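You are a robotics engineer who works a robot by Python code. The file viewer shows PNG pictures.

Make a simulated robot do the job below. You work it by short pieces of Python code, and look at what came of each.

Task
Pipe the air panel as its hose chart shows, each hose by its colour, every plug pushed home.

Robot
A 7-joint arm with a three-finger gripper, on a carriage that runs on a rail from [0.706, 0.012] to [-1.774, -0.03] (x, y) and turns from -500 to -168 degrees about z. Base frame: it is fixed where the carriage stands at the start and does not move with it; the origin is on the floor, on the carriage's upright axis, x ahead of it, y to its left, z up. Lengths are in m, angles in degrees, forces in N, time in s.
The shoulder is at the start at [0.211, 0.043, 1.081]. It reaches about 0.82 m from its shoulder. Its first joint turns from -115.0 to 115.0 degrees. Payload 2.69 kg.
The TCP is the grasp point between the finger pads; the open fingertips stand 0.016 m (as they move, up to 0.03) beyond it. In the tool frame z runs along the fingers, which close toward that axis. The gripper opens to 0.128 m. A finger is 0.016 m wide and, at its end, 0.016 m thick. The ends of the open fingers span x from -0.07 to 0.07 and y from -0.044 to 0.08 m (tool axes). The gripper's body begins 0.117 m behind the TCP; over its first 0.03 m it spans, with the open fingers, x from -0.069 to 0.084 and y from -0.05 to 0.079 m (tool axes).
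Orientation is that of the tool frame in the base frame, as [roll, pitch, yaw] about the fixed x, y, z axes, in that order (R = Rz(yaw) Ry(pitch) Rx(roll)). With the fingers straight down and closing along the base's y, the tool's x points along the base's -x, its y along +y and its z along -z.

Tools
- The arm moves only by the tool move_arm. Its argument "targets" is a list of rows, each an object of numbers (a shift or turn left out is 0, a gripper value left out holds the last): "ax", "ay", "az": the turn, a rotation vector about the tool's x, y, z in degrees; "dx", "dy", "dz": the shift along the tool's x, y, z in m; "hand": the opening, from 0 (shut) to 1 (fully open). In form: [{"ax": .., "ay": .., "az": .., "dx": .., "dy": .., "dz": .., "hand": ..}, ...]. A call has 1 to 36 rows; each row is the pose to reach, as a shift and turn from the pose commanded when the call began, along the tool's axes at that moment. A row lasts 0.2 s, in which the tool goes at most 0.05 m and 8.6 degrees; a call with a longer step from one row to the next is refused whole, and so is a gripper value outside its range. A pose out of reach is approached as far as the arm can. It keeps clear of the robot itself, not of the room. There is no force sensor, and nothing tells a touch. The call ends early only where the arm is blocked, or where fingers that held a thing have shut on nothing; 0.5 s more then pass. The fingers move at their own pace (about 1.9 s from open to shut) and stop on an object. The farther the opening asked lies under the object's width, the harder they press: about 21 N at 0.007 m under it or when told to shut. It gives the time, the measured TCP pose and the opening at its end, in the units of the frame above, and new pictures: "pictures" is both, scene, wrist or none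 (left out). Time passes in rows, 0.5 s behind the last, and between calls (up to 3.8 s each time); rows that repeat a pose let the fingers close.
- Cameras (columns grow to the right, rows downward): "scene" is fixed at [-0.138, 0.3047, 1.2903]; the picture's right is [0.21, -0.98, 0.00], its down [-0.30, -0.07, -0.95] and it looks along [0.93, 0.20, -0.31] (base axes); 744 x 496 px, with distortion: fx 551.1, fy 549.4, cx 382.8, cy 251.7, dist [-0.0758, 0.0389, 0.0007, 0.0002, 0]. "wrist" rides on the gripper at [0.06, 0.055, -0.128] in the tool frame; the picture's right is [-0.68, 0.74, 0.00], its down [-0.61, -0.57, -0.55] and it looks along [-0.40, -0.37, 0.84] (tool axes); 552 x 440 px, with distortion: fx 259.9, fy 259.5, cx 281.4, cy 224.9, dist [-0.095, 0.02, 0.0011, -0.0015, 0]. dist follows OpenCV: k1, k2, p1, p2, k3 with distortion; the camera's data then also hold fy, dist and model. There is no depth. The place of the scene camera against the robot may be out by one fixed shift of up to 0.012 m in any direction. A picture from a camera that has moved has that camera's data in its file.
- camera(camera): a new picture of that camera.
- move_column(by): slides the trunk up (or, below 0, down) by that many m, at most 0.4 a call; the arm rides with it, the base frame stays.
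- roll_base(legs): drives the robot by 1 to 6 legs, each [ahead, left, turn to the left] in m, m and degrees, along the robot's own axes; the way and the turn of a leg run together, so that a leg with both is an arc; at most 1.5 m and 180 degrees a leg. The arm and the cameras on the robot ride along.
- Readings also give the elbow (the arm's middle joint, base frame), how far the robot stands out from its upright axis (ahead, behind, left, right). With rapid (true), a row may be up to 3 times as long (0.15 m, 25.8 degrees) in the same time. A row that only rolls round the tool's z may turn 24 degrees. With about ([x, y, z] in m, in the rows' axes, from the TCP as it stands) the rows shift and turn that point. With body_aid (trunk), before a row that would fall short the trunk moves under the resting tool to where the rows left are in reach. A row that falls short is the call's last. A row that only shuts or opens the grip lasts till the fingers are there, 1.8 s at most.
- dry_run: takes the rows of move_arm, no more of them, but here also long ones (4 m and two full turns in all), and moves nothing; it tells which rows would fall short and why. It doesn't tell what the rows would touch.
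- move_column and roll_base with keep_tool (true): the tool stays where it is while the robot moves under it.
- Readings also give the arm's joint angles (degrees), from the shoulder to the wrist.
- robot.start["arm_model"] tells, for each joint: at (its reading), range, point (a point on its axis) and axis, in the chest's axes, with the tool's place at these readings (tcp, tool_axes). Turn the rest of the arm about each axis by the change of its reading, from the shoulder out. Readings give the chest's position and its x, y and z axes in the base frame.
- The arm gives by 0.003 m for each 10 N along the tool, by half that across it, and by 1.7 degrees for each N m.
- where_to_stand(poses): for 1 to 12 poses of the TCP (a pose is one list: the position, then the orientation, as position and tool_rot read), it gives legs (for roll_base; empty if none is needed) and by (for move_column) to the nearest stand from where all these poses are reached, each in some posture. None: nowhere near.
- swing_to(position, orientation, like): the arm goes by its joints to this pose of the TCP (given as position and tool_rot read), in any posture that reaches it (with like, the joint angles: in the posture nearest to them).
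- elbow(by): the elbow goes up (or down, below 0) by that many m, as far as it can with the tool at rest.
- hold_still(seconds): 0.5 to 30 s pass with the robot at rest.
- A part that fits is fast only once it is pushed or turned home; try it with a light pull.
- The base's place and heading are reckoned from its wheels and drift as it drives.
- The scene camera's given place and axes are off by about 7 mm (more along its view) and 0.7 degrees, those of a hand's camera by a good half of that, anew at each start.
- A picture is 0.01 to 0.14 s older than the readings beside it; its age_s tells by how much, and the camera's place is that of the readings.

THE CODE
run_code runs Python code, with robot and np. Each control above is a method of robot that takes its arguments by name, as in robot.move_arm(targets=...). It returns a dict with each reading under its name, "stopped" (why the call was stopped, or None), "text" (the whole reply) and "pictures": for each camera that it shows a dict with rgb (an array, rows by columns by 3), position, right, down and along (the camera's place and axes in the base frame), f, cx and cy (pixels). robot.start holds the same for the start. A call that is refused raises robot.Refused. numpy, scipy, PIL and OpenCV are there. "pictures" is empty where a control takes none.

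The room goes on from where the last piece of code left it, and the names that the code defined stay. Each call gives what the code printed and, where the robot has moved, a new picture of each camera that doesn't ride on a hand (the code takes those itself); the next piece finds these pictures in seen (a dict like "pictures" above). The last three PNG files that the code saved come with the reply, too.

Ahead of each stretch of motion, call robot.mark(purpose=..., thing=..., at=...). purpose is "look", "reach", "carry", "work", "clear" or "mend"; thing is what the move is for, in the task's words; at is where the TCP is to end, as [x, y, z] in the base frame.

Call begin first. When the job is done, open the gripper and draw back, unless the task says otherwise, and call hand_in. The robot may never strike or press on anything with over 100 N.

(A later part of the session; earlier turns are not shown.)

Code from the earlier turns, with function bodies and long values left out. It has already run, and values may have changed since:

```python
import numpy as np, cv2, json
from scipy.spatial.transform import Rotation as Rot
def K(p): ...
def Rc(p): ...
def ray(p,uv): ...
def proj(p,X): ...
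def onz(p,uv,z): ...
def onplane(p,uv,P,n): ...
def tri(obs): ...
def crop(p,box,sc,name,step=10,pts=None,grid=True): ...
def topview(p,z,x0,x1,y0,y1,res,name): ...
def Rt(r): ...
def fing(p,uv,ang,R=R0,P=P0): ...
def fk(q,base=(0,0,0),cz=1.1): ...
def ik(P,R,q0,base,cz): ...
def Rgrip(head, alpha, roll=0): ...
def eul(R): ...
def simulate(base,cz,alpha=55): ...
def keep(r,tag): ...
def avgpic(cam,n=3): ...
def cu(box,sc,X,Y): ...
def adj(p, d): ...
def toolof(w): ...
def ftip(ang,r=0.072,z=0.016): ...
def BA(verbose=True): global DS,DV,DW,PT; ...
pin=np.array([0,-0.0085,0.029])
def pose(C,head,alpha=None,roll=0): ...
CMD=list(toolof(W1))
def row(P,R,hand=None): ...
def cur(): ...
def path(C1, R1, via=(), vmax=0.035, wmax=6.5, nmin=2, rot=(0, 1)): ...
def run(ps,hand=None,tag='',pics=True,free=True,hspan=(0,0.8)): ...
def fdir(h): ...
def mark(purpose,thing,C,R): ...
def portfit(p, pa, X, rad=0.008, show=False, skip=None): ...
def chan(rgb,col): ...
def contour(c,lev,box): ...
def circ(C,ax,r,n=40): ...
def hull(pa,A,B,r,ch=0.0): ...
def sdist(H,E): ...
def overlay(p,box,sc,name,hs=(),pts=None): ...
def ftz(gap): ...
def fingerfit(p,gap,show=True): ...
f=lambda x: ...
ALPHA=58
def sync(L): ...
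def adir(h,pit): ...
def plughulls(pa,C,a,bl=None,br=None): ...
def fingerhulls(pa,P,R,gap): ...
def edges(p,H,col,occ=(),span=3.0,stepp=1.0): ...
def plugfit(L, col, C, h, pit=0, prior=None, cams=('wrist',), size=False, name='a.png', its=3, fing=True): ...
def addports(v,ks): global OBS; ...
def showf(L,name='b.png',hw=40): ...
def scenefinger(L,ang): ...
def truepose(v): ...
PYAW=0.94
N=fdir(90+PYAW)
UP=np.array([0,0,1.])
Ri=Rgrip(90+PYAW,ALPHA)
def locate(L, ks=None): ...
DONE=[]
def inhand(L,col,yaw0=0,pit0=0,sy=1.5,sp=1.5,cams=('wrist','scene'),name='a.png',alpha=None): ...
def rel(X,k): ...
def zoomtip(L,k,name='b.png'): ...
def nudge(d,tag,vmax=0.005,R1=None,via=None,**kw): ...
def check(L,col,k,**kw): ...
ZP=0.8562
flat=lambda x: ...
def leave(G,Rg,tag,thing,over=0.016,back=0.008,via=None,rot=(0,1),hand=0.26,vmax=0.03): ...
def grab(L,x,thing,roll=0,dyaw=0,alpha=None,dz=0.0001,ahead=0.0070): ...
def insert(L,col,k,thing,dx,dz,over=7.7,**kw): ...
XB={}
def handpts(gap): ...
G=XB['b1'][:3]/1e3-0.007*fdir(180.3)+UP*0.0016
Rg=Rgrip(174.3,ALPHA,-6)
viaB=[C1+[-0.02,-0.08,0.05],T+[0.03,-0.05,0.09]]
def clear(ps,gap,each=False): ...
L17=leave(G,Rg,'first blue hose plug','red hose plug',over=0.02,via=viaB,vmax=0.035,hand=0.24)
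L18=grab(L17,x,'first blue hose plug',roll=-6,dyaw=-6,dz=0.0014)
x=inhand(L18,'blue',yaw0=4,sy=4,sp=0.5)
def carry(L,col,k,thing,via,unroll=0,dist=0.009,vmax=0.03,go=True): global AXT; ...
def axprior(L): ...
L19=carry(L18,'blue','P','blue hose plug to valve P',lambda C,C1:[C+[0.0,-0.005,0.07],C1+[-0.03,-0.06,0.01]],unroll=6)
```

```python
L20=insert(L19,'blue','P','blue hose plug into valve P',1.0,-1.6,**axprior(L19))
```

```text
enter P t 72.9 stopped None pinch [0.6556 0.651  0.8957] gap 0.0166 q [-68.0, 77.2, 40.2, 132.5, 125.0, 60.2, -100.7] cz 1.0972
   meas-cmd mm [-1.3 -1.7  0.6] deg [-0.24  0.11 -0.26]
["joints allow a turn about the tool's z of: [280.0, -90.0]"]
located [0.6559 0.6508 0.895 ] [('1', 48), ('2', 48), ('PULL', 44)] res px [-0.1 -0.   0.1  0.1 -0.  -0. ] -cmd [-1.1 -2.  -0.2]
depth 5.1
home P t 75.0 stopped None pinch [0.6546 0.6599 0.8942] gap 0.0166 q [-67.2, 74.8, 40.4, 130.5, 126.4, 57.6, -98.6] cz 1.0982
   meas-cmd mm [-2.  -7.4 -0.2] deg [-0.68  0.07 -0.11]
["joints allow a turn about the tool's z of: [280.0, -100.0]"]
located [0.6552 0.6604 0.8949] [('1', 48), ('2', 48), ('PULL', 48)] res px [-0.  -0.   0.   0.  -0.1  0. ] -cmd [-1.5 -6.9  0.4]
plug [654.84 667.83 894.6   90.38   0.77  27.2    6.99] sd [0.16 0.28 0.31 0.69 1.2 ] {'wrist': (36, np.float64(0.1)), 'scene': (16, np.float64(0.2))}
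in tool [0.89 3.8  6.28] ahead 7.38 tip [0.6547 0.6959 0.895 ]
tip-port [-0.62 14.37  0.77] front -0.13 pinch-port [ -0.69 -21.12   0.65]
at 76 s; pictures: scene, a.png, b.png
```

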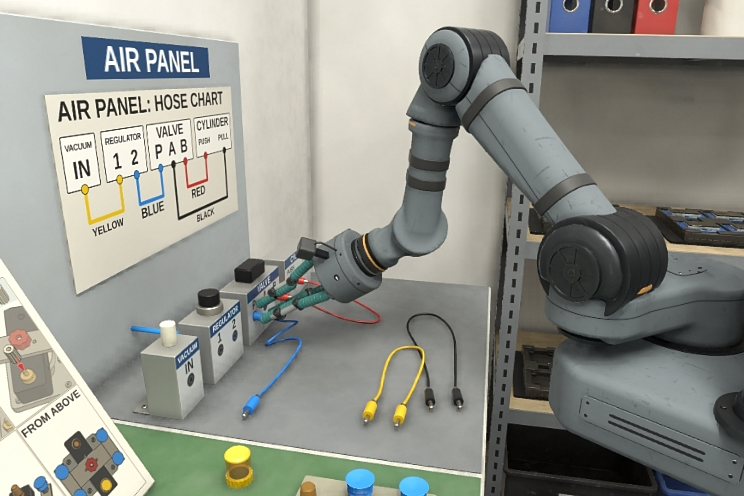

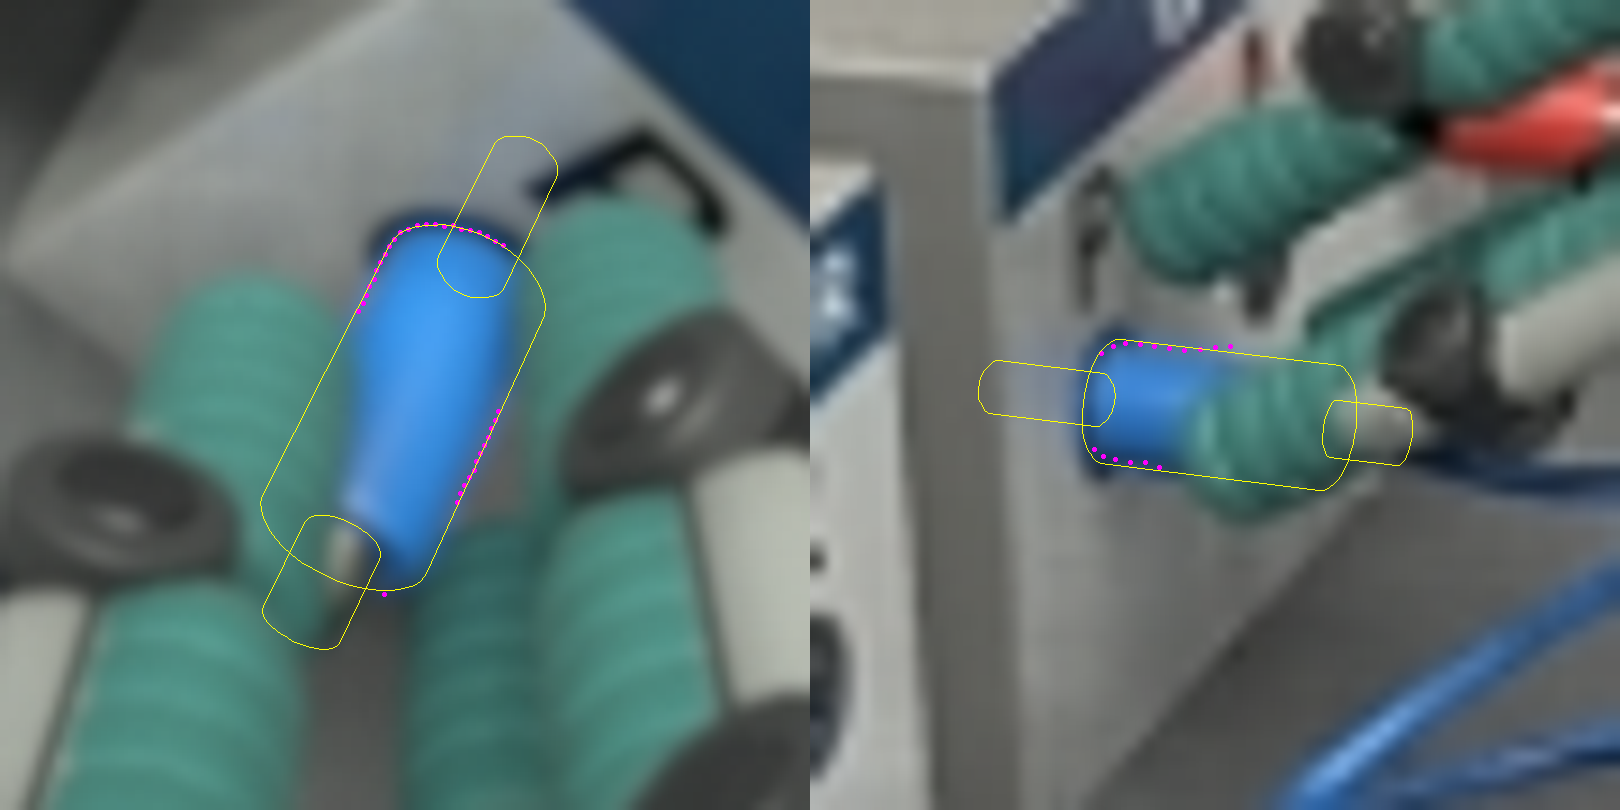

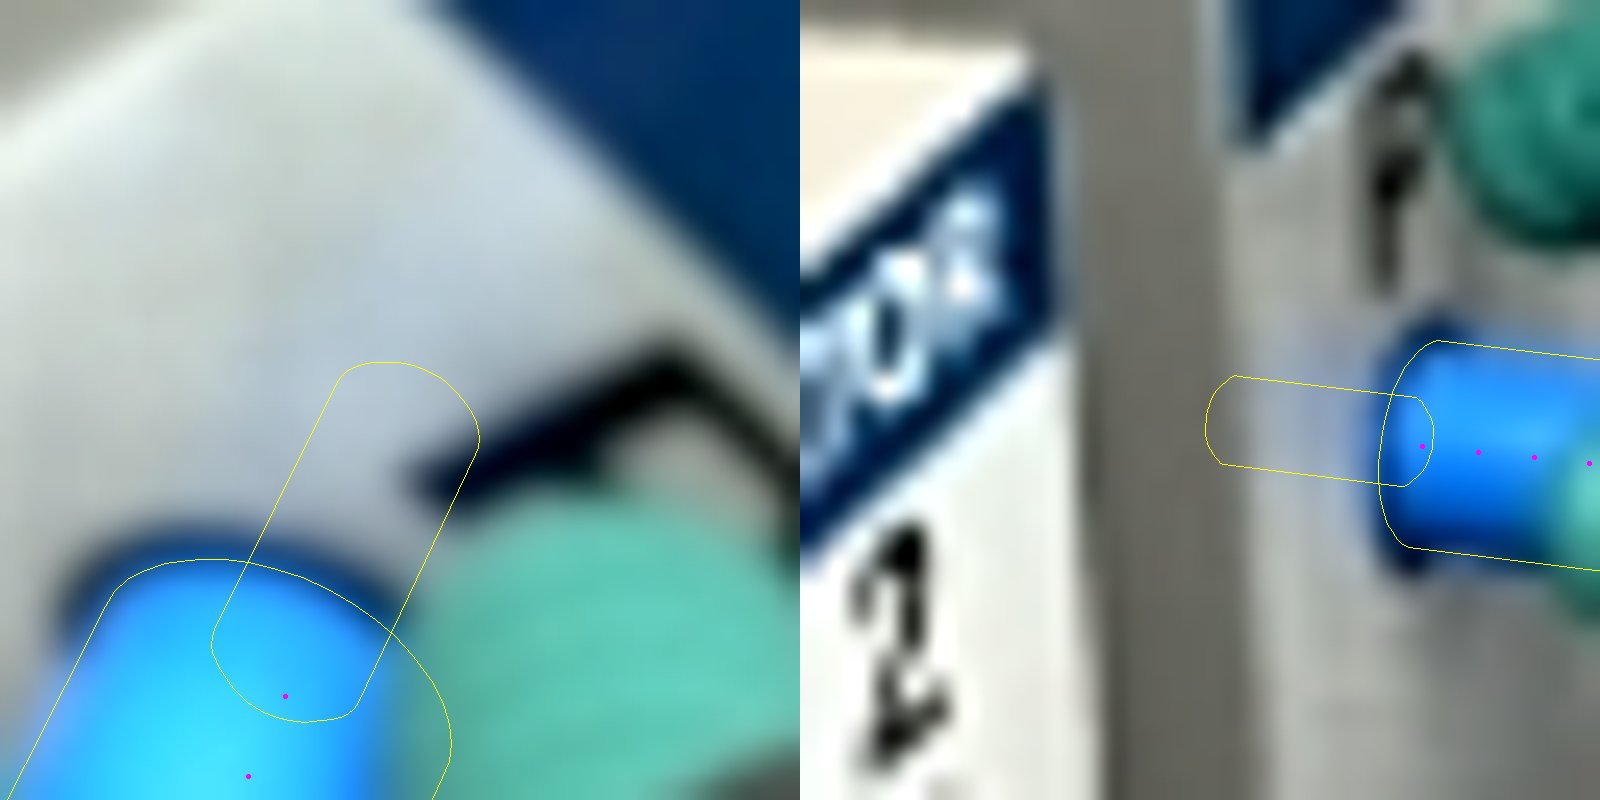

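```python
L21=nudge([0,-9.2,0],'pull P',vmax=0.004);check(L21,'blue','P',**axprior(L20))
x=plugfit(L21,'blue',XB['b2'][:3]/1e3,180.5,prior=flat,cams=('scene',),name='b.png')
topview(adj(L21['scene'],DS),ZP-0.003,0.38,0.95,0.3,0.72,0.0006,'c.png')
G=x[:3]/1e3-0.007*fdir(x[3]);Rg=Rgrip(x[3],ALPHA);print(clear([(G-Rg@pin,Rg)],0.033,True))
```

```text
pull P t 78.4 stopped None pinch [0.6545 0.6601 0.8943] gap 0.0166 q [-67.7, 75.9, 40.9, 131.0, 125.6, 59.8, -100.0] cz 1.0991
   meas-cmd mm [-2.2  1.6 -0.5] deg [0.32 0.04 0.01]
["joints allow a turn about the tool's z of: [280.0, -90.0]"]
located [0.6552 0.6605 0.8949] [('1', 48), ('2', 48), ('PULL', 48)] res px [-0.1 -0.   0.1  0.  -0.1 -0. ] -cmd [-1.6  2.   0. ]
plug [654.87 667.83 894.53  90.57   1.46  27.2    6.99] sd [0.16 0.28 0.31 0.69 1.19] {'wrist': (37, np.float64(0.09)), 'scene': (16, np.float64(0.21))}
in tool [0.84 3.61 6.36] ahead 7.34 tip [0.6546 0.6959 0.8952]
tip-port [-0.68 14.36  1.03] front -0.14 pinch-port [ -0.7  -21.08   0.65]
plug [463.16 601.69 856.2  183.95   0.    27.2    6.99] sd [0.46 0.14 0.01 0.8  0.01] {'scene': (40, np.float64(0.2))}
[([12, 2, 6, 23, 60], -3)]
at 79 s; pictures: scene, a.png, b.png, c.png
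```

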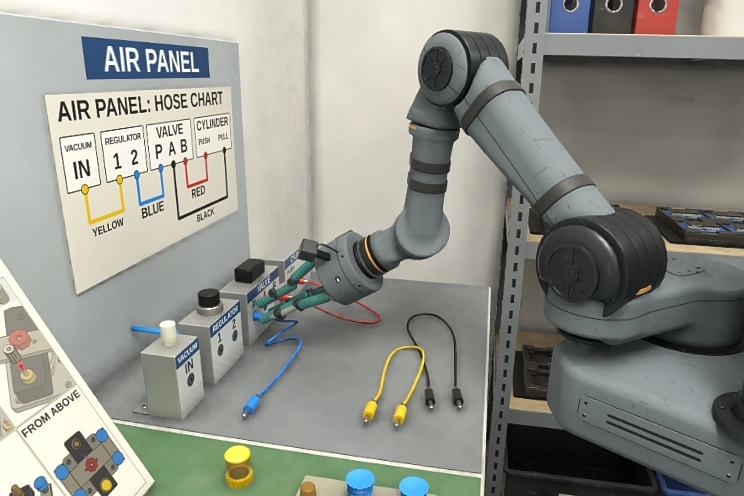

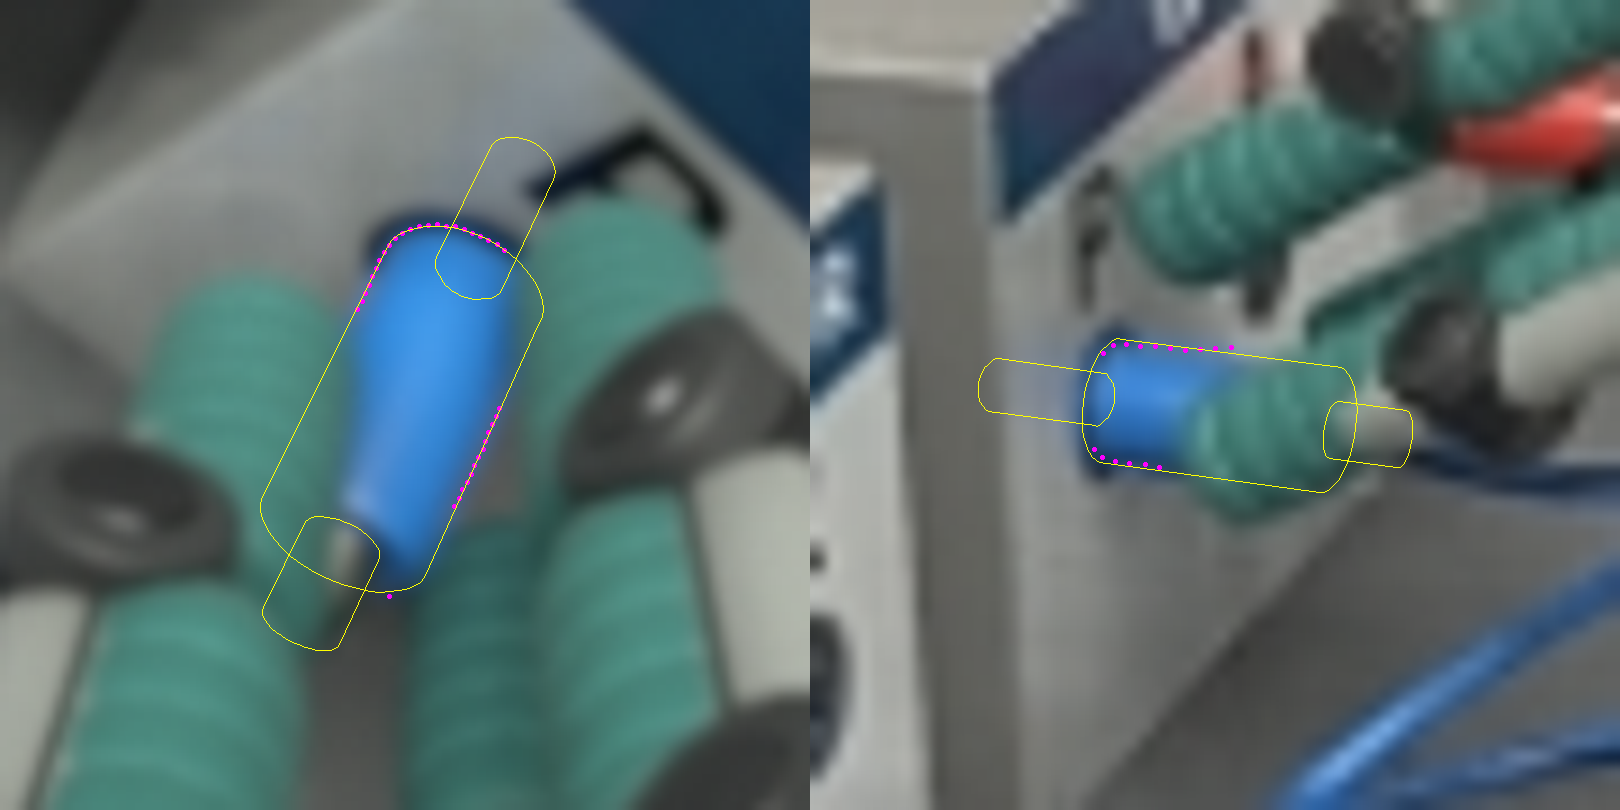

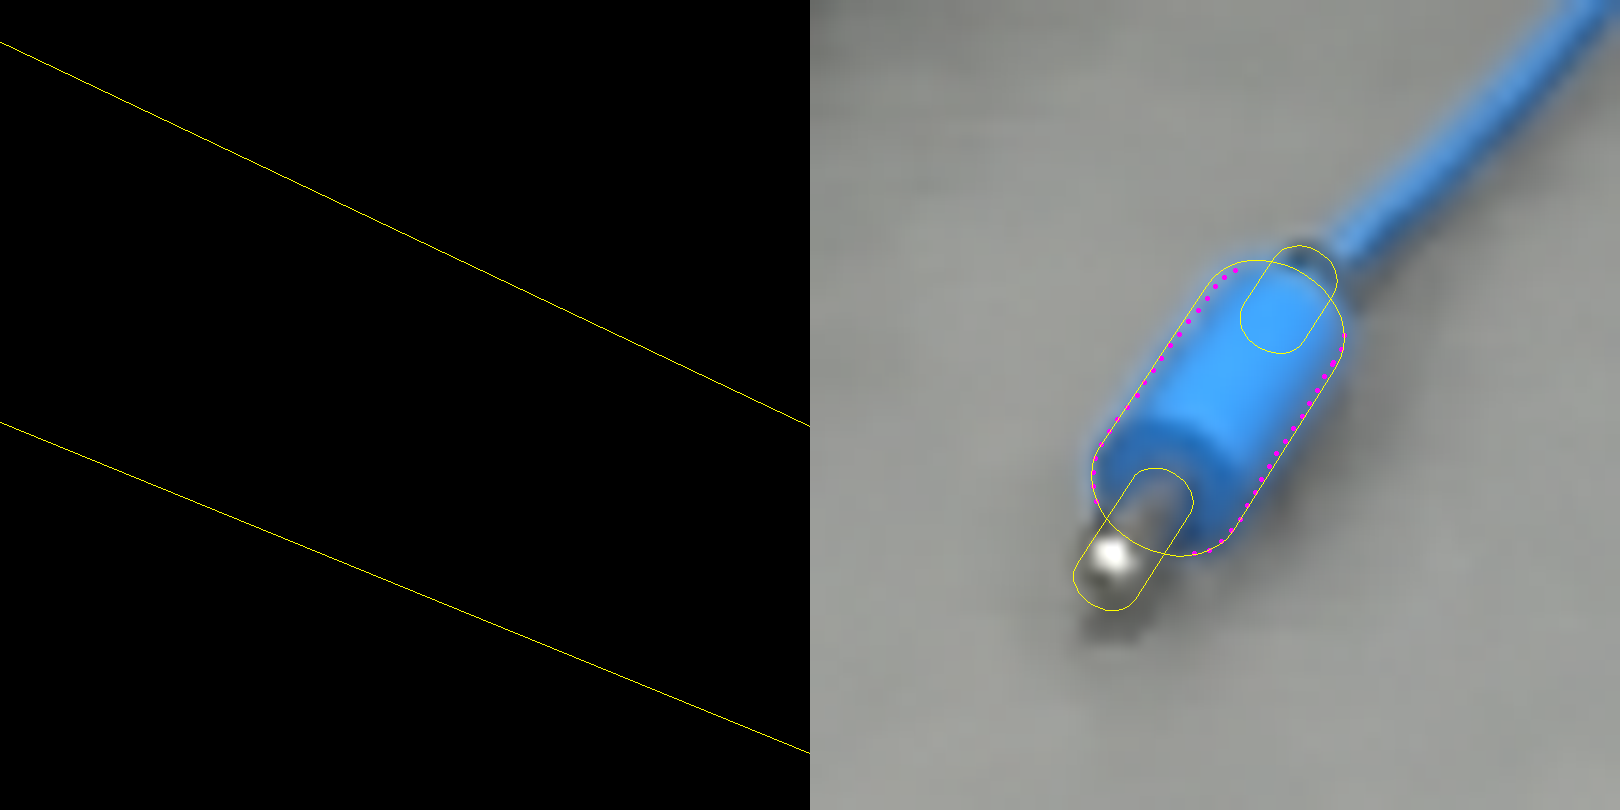

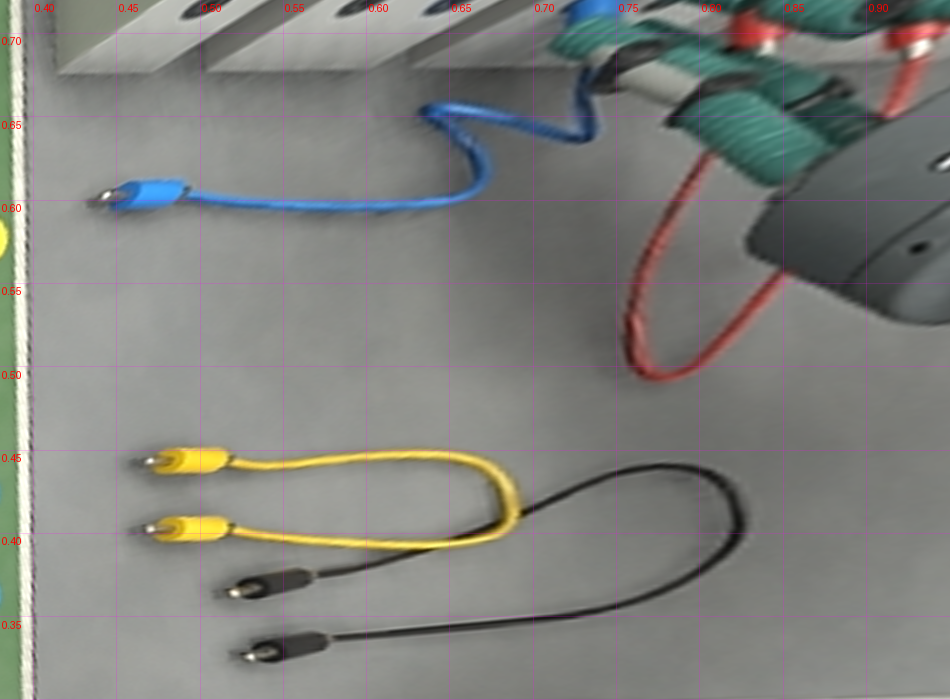

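```python
DONE.append('P');CMD[0]=CMD[0]+[-0.0005,0.0002,0.0003]
xb=x.copy();G=x[:3]/1e3-0.007*fdir(x[3])+UP*0.0008;Rg=Rgrip(x[3]-4,ALPHA,-3);print(clear([(G-Rg@pin,Rg)],0.023,True))
C,R=cur();C1=C-N*0.025+UP*0.018;T=G+UP*0.018
L22=leave(G,Rg,'second blue hose plug','blue hose plug',over=0.018,via=[C1+[-0.01,-0.04,0.03],T+[0.03,-0.02,0.07]],vmax=0.035,hand=0.24)
locate(L22);x=plugfit(L22,'blue',xb[:3]/1e3,xb[3],prior=flat);showf(L22,'c.png')
```

```text
[([22, 16, 20, 41, 65], -1)]
let go t 80.6 stopped None pinch [0.6548 0.635  0.9119] gap 0.0257 q [-67.7, 79.3, 35.6, 136.5, 122.1, 59.9, -99.9] cz 1.0991
   meas-cmd mm [-1.9  1.4 -1.1] deg [-0.16 -0.06 -0.01]
["joints allow a turn about the tool's z of: [280.0, -90.0]"]
second blue hose plug t 84.5 stopped None pinch [0.4775 0.6028 0.8759] gap 0.0291 q [-34.9, 31.3, 58.5, 87.2, 25.0, 91.2, -89.0] cz 1.0991
   meas-cmd mm [-0.7  0.9  0.9] deg [ 0.05 -0.05 -0.01]
["joints allow a turn about the tool's z of: [260.0, -80.0]"]
located [0.4795 0.6029 0.8746] [('IN', 34), ('1', 48)] res px [ 0.1  0.  -0.1  0.1] -cmd [ 1.3  1.  -0.3]
plug [463.18 601.62 856.2  181.74  -0.    27.2    7.  ] sd [0.11 0.06 0.01 0.41 0.01] {'wrist': (59, np.float64(0.1))}
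at 84 s; pictures: scene, a.png, c.png
```

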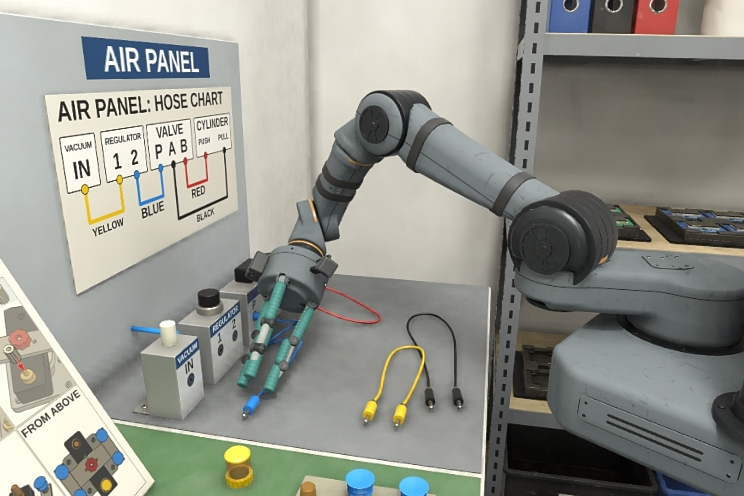

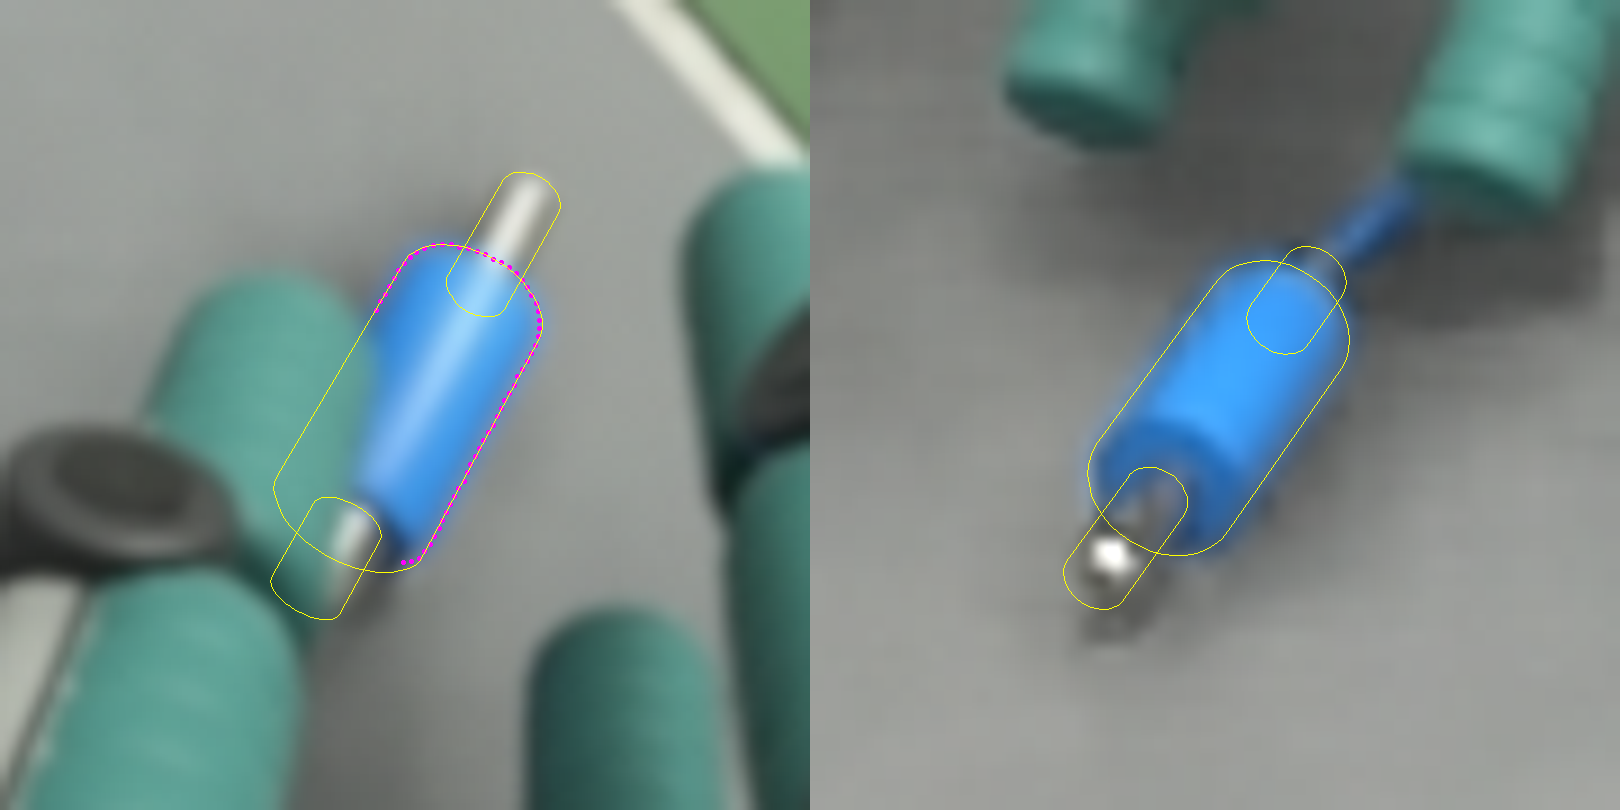

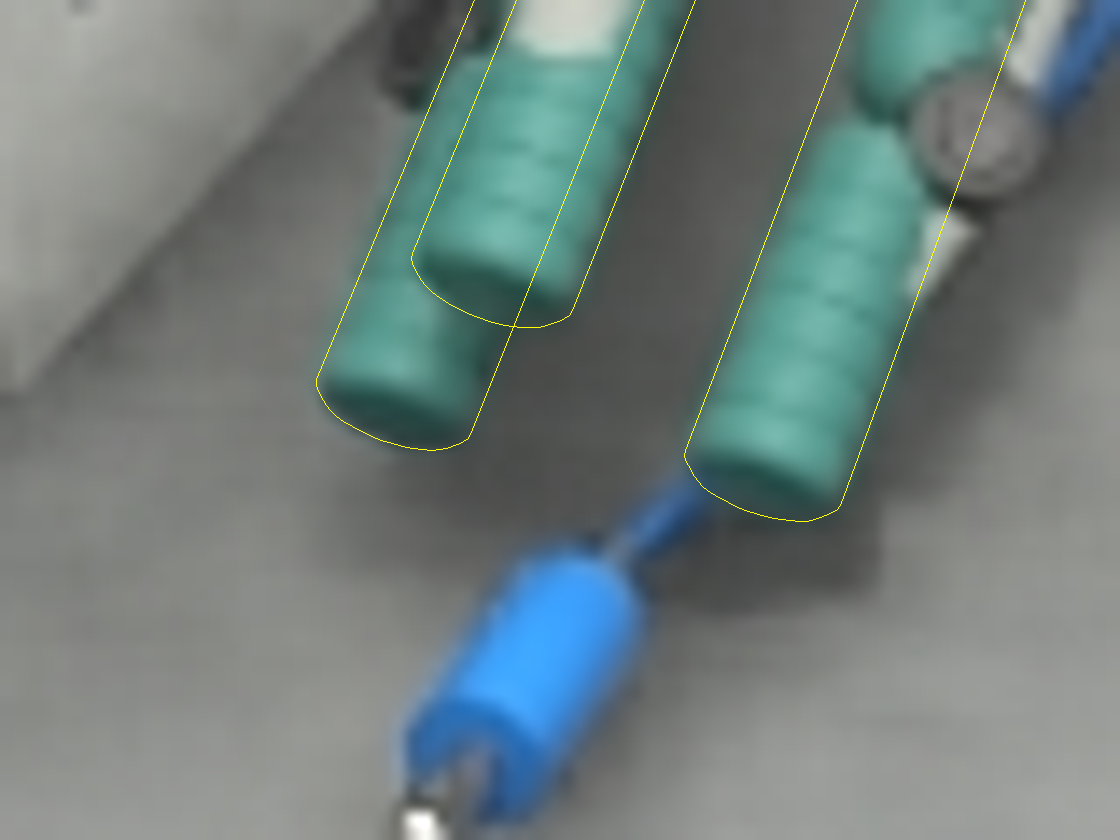

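```python
x[3]=182.7
L23=grab(L22,x,'second blue hose plug',roll=-3,dyaw=-2.7,dz=0.0007,ahead=0.0066)
locate(L23);x=inhand(L23,'blue',yaw0=2.5,sy=3,sp=0.5)
via2=lambda C,C1:[C+[0.0,-0.005,0.06],C1+[-0.02,-0.06,0.01]]
C,R=cur();C1=PT['2']-N*0.044
print(robot.dry_run(targets=[row(*p_) for p_ in path(C1,Ri,via=via2(C,C1))])['text'])
```

```text
grip t 90.8 stopped None pinch [0.4685 0.6019 0.8568] gap 0.0166 q [-35.8, 31.4, 61.1, 87.3, 27.0, 89.0, -90.0] cz 1.0991
   meas-cmd mm [-1.2 -0.  -0.1] deg [-0.03  0.05 -0.04]
["joints allow a turn about the tool's z of: [260.0, -80.0]"]
located [0.4696 0.6023 0.8565] [('IN', 48)] res px [-0.   0.1] -cmd [-0.2  0.3 -0.4]
plug [462.42 602.04 855.82 182.3    0.02  27.2    6.99] sd [0.26 0.15 0.26 0.65 0.49] {'wrist': (33, np.float64(0.11)), 'scene': (25, np.float64(0.3))}
in tool [0.3  3.23 6.42] ahead 7.16 tip [0.4343 0.6009 0.8558]
every row is in reach
at 93 s; pictures: scene, a.png
```

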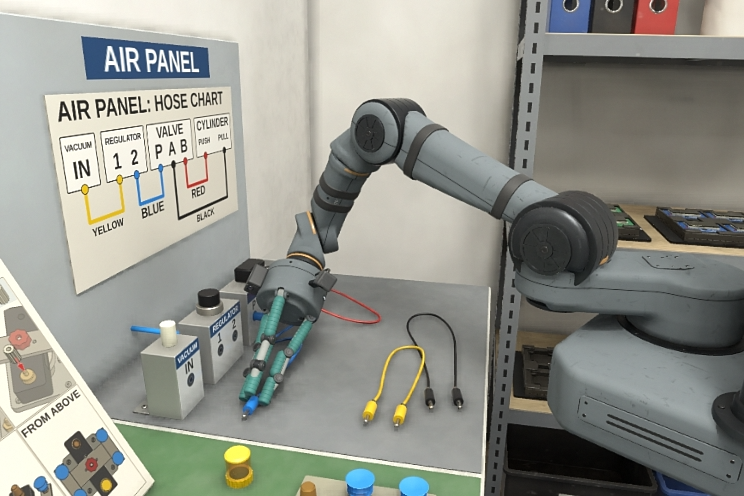

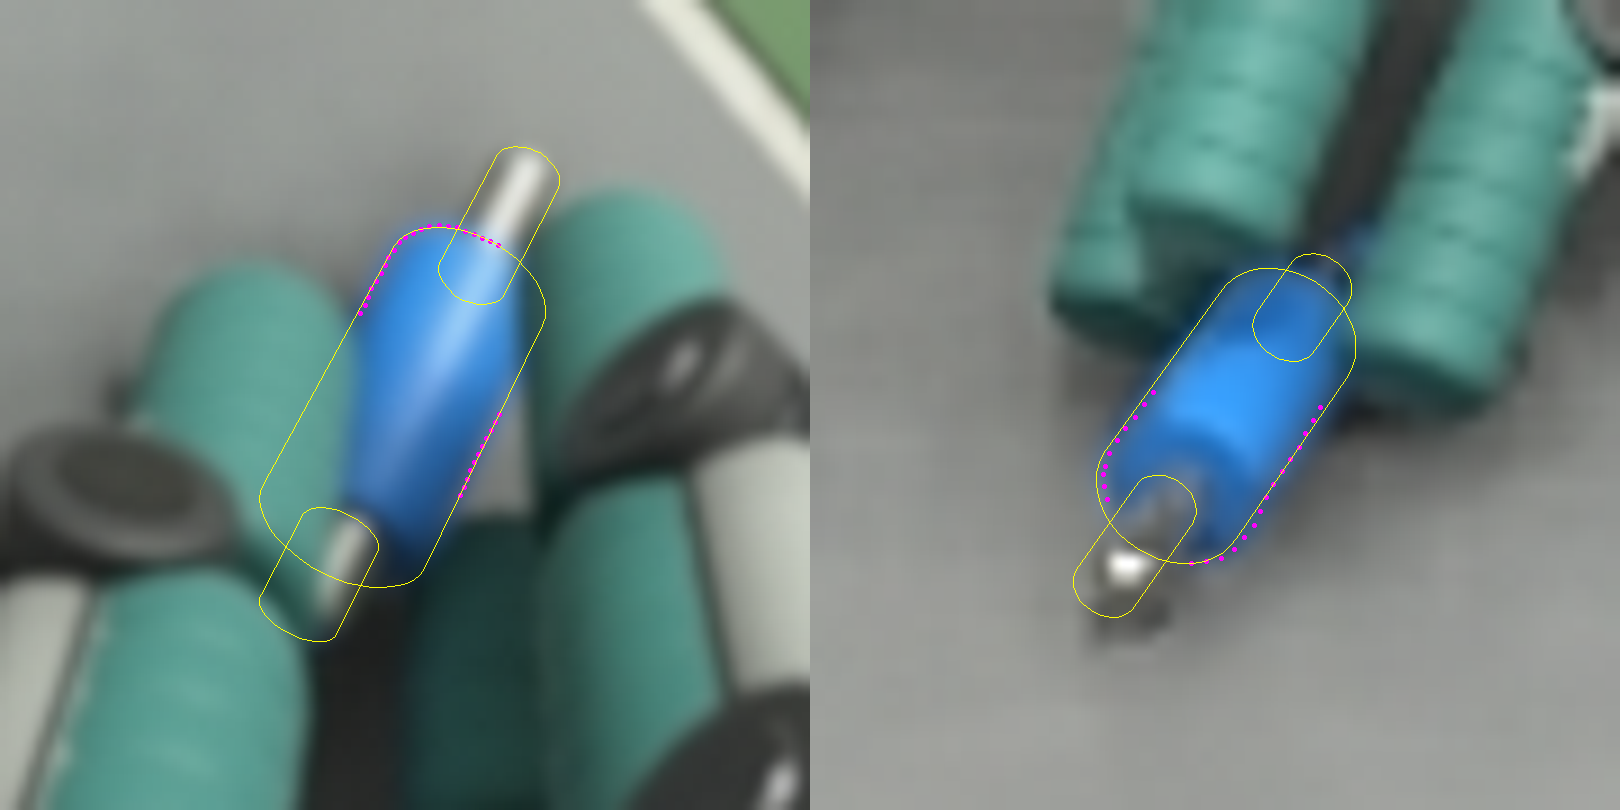

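```python
CMD[0]=CMD[0]+[-0.0005,0,0.0012]
L24=carry(L23,'blue','2','blue hose plug to regulator 2',via2,unroll=3)
```

```text
17 [(23, 6), (35, 13), (53, 22), (60, 30), (62, 36), (65, 41), (67, 44), (68, 47), (69, 48), (67, 48), (64, 48), (60, 47), (54, 46), (47, 44), (38, 42), (31, 41), (27, 40)]
tip off face [77, 75, 73, 71, 69, 67, 64, 62, 58, 55, 50, 44, 38, 30, 20, 13, 9]
before 2 t 97.4 stopped None pinch [0.5792 0.6364 0.8941] gap 0.0166 q [-81.4, 83.6, 40.0, 136.5, 129.5, 64.4, -105.2] cz 1.0995
   meas-cmd mm [-1.1  0.3 -1.9] deg [-0.02  0.05 -0.01]
["joints allow a turn about the tool's z of: [280.0, -80.0]"]
located [0.5796 0.635  0.8948] [('IN', 48), ('1', 48), ('2', 44), ('A', 48), ('PULL', 42)] res px [-0.1 -0.1  0.1  0.2  0.1  0.1 -0.1 -0.  -0.  -0. ] -cmd [-0.7 -1.  -1.1]
plug [579.33 641.93 894.64  91.37  -0.06  27.2    7.  ] sd [0.14 0.26 0.26 0.58 0.74] {'wrist': (33, np.float64(0.07)), 'scene': (19, np.float64(0.29))}
in tool [0.47 3.49 5.92] ahead 6.89 tip [0.5787 0.67   0.8946]
tip-port [ -1.11 -10.28   0.37] pinch-port [ -0.7  -45.27   0.58]
at 98 s; pictures: scene, a.png, b.png
```

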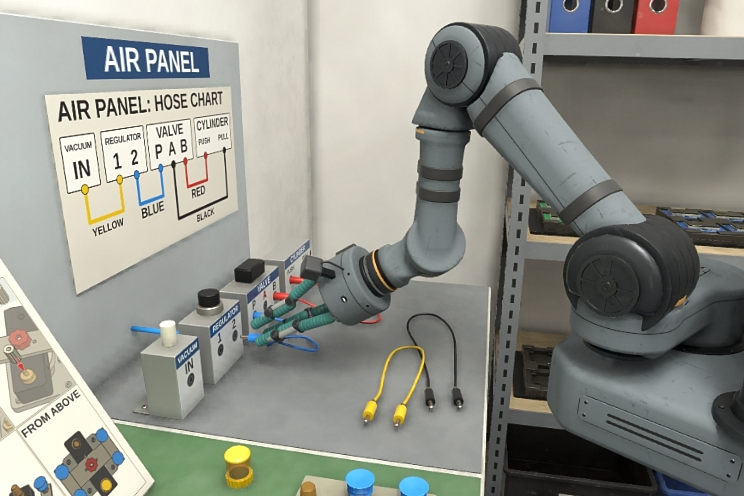

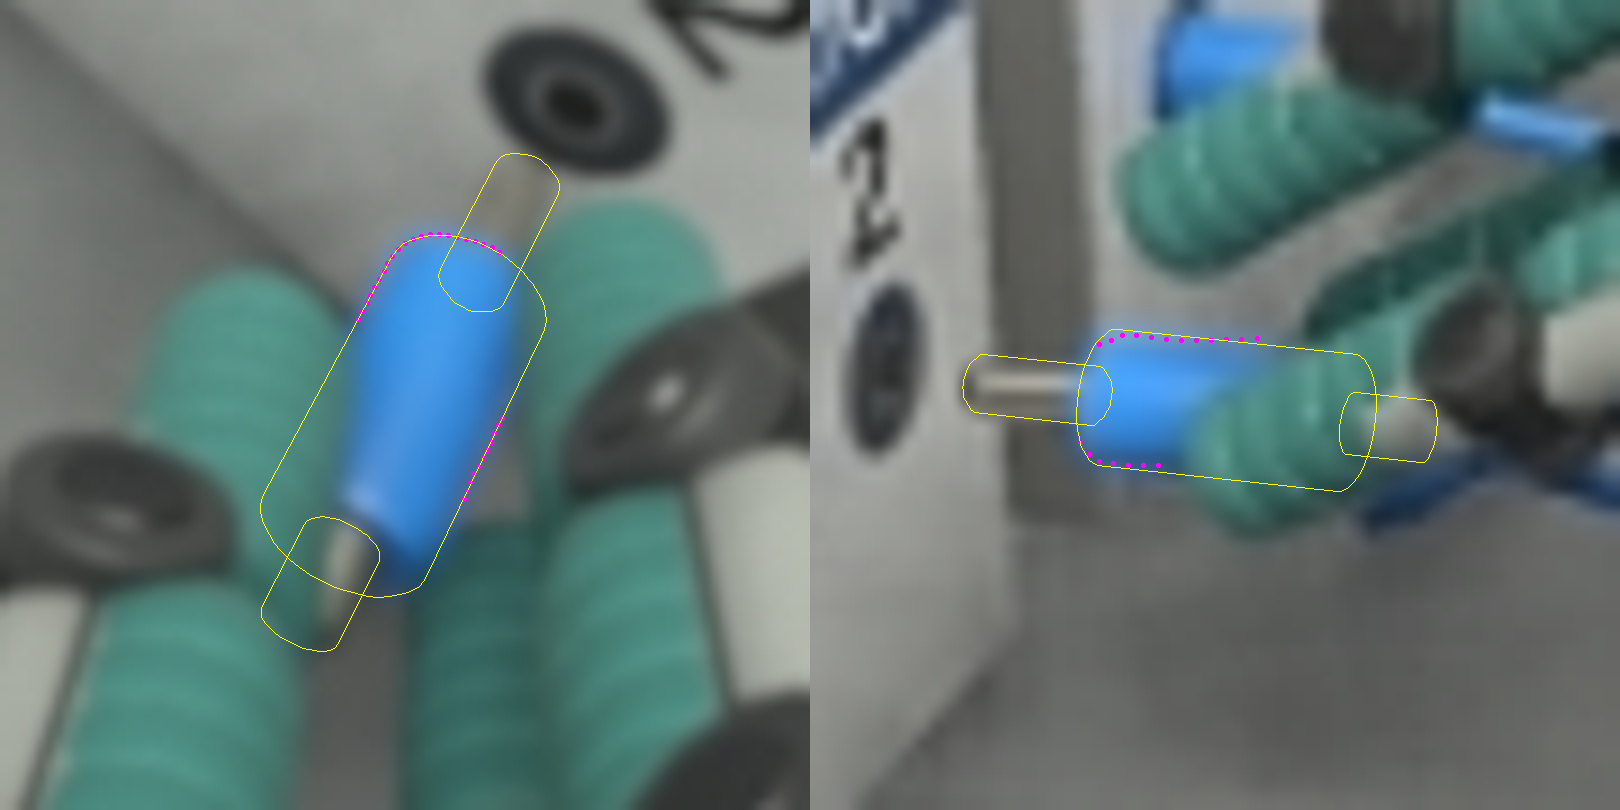

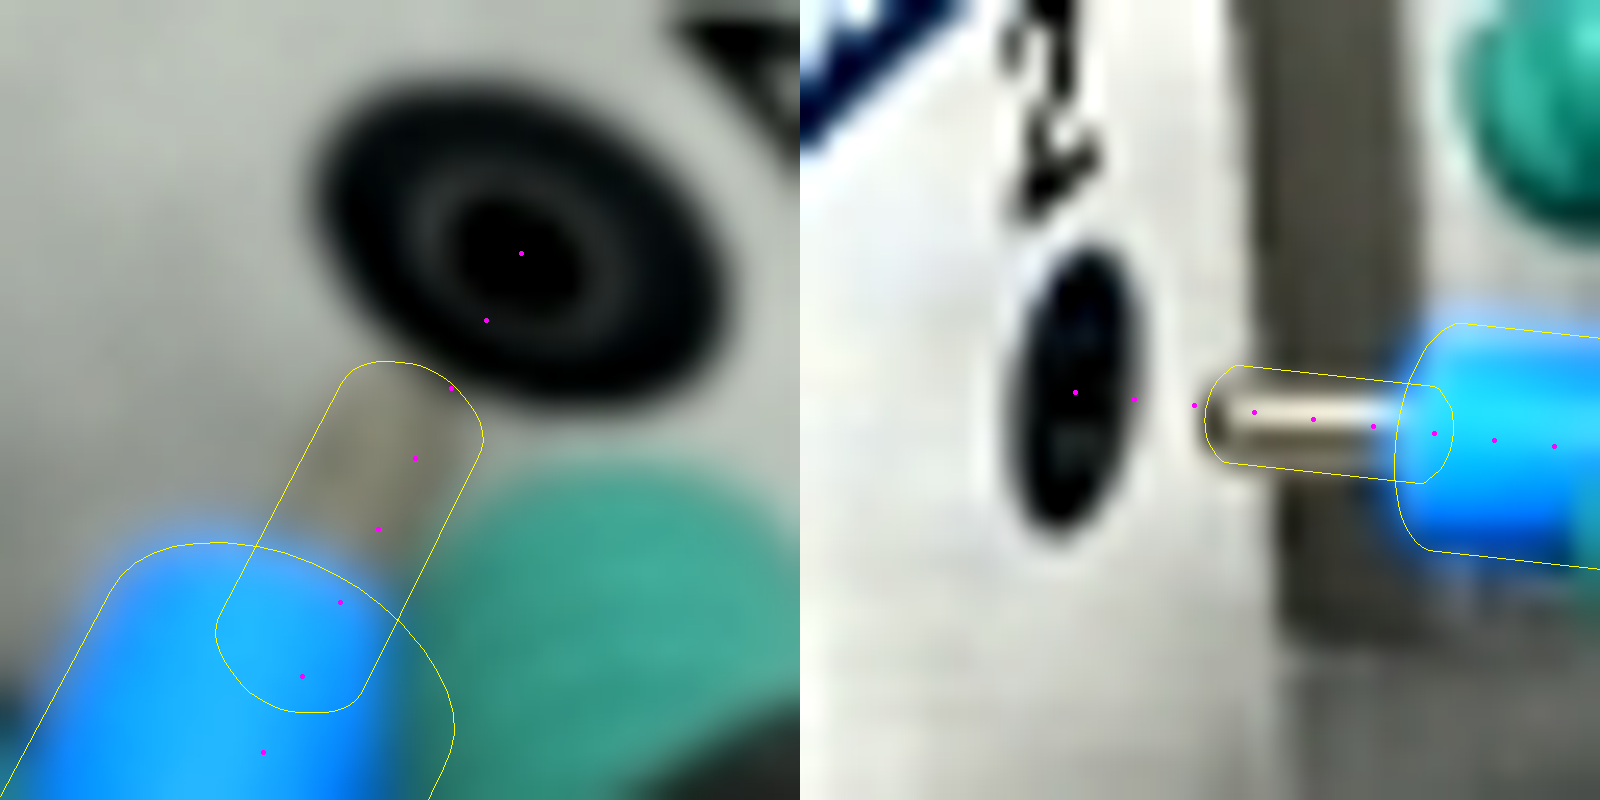

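```python
L25=insert(L24,'blue','2','blue hose plug into regulator 2',1.0,-0.1,**axprior(L24))
if rel(L25['tip'],'2')[1]>13.8:
    L26=nudge([0,-9.7,0],'pull 2',vmax=0.004);check(L26,'blue','2',**axprior(L25))
```

```text
enter 2 t 99.7 stopped None pinch [0.5799 0.6531 0.8945] gap 0.0166 q [-80.0, 80.1, 40.7, 133.4, 131.5, 61.5, -102.7] cz 1.0995
   meas-cmd mm [-1.1 -0.7 -1.2] deg [-0.22  0.03  0.08]
["joints allow a turn about the tool's z of: [280.0, -80.0]"]
located [0.5803 0.6528 0.8944] [('IN', 48), ('1', 48), ('A', 48), ('PULL', 33)] res px [-0.  -0.1  0.1  0.1  0.  -0.1 -0.2  0.1] -cmd [-0.7 -1.  -1.4]
depth 7.5
home 2 t 101.8 stopped None pinch [0.58   0.6608 0.8943] gap 0.0166 q [-79.0, 77.9, 40.7, 131.8, 132.6, 59.0, -100.9] cz 1.0987
   meas-cmd mm [-0.7 -7.4 -0.8] deg [-0.73  0.11  0.22]
["joints allow a turn about the tool's z of: [280.0, -80.0]"]
located [0.5793 0.6597 0.8941] [('IN', 48), ('1', 48), ('A', 36)] res px [-0.  -0.1  0.1  0.1 -0.1  0. ] -cmd [-1.4 -8.5 -1. ]
plug [579.21 666.79 894.41  90.52   0.12  27.2    6.99] sd [0.14 0.26 0.27 0.66 1.17] {'wrist': (33, np.float64(0.1)), 'scene': (19, np.float64(0.21))}
in tool [0.27 4.11 5.78] ahead 7.09 tip [0.579  0.6949 0.8945]
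tip-port [-0.41 14.58  0.23] front 0.08 pinch-port [ -0.61 -20.6   -0.14]
pull 2 t 105.3 stopped None pinch [0.5809 0.6591 0.8941] gap 0.0166 q [-79.6, 79.1, 41.1, 132.3, 131.9, 61.1, -102.2] cz 1.1001
   meas-cmd mm [-0.   0.2 -1.3] deg [0.   0.09 0.22]
["joints allow a turn about the tool's z of: [280.0, -80.0]"]
located [0.5794 0.6597 0.8942] [('IN', 48), ('1', 48), ('A', 36), ('PULL', 27)] res px [-0.  -0.1  0.   0.   0.   0.  -0.  -0. ] -cmd [-1.5  0.8 -1.2]
plug [579.27 666.74 894.43  90.6    0.72  27.2    6.99] sd [0.14 0.26 0.27 0.68 1.17] {'wrist': (32, np.float64(0.09)), 'scene': (19, np.float64(0.2))}
in tool [0.23 3.95 5.83] ahead 7.05 tip [0.579  0.6948 0.8948]
tip-port [-0.39 14.53  0.54] front 0.03 pinch-port [ -0.59 -20.61  -0.06]
at 106 s; pictures: scene, a.png, b.png
```

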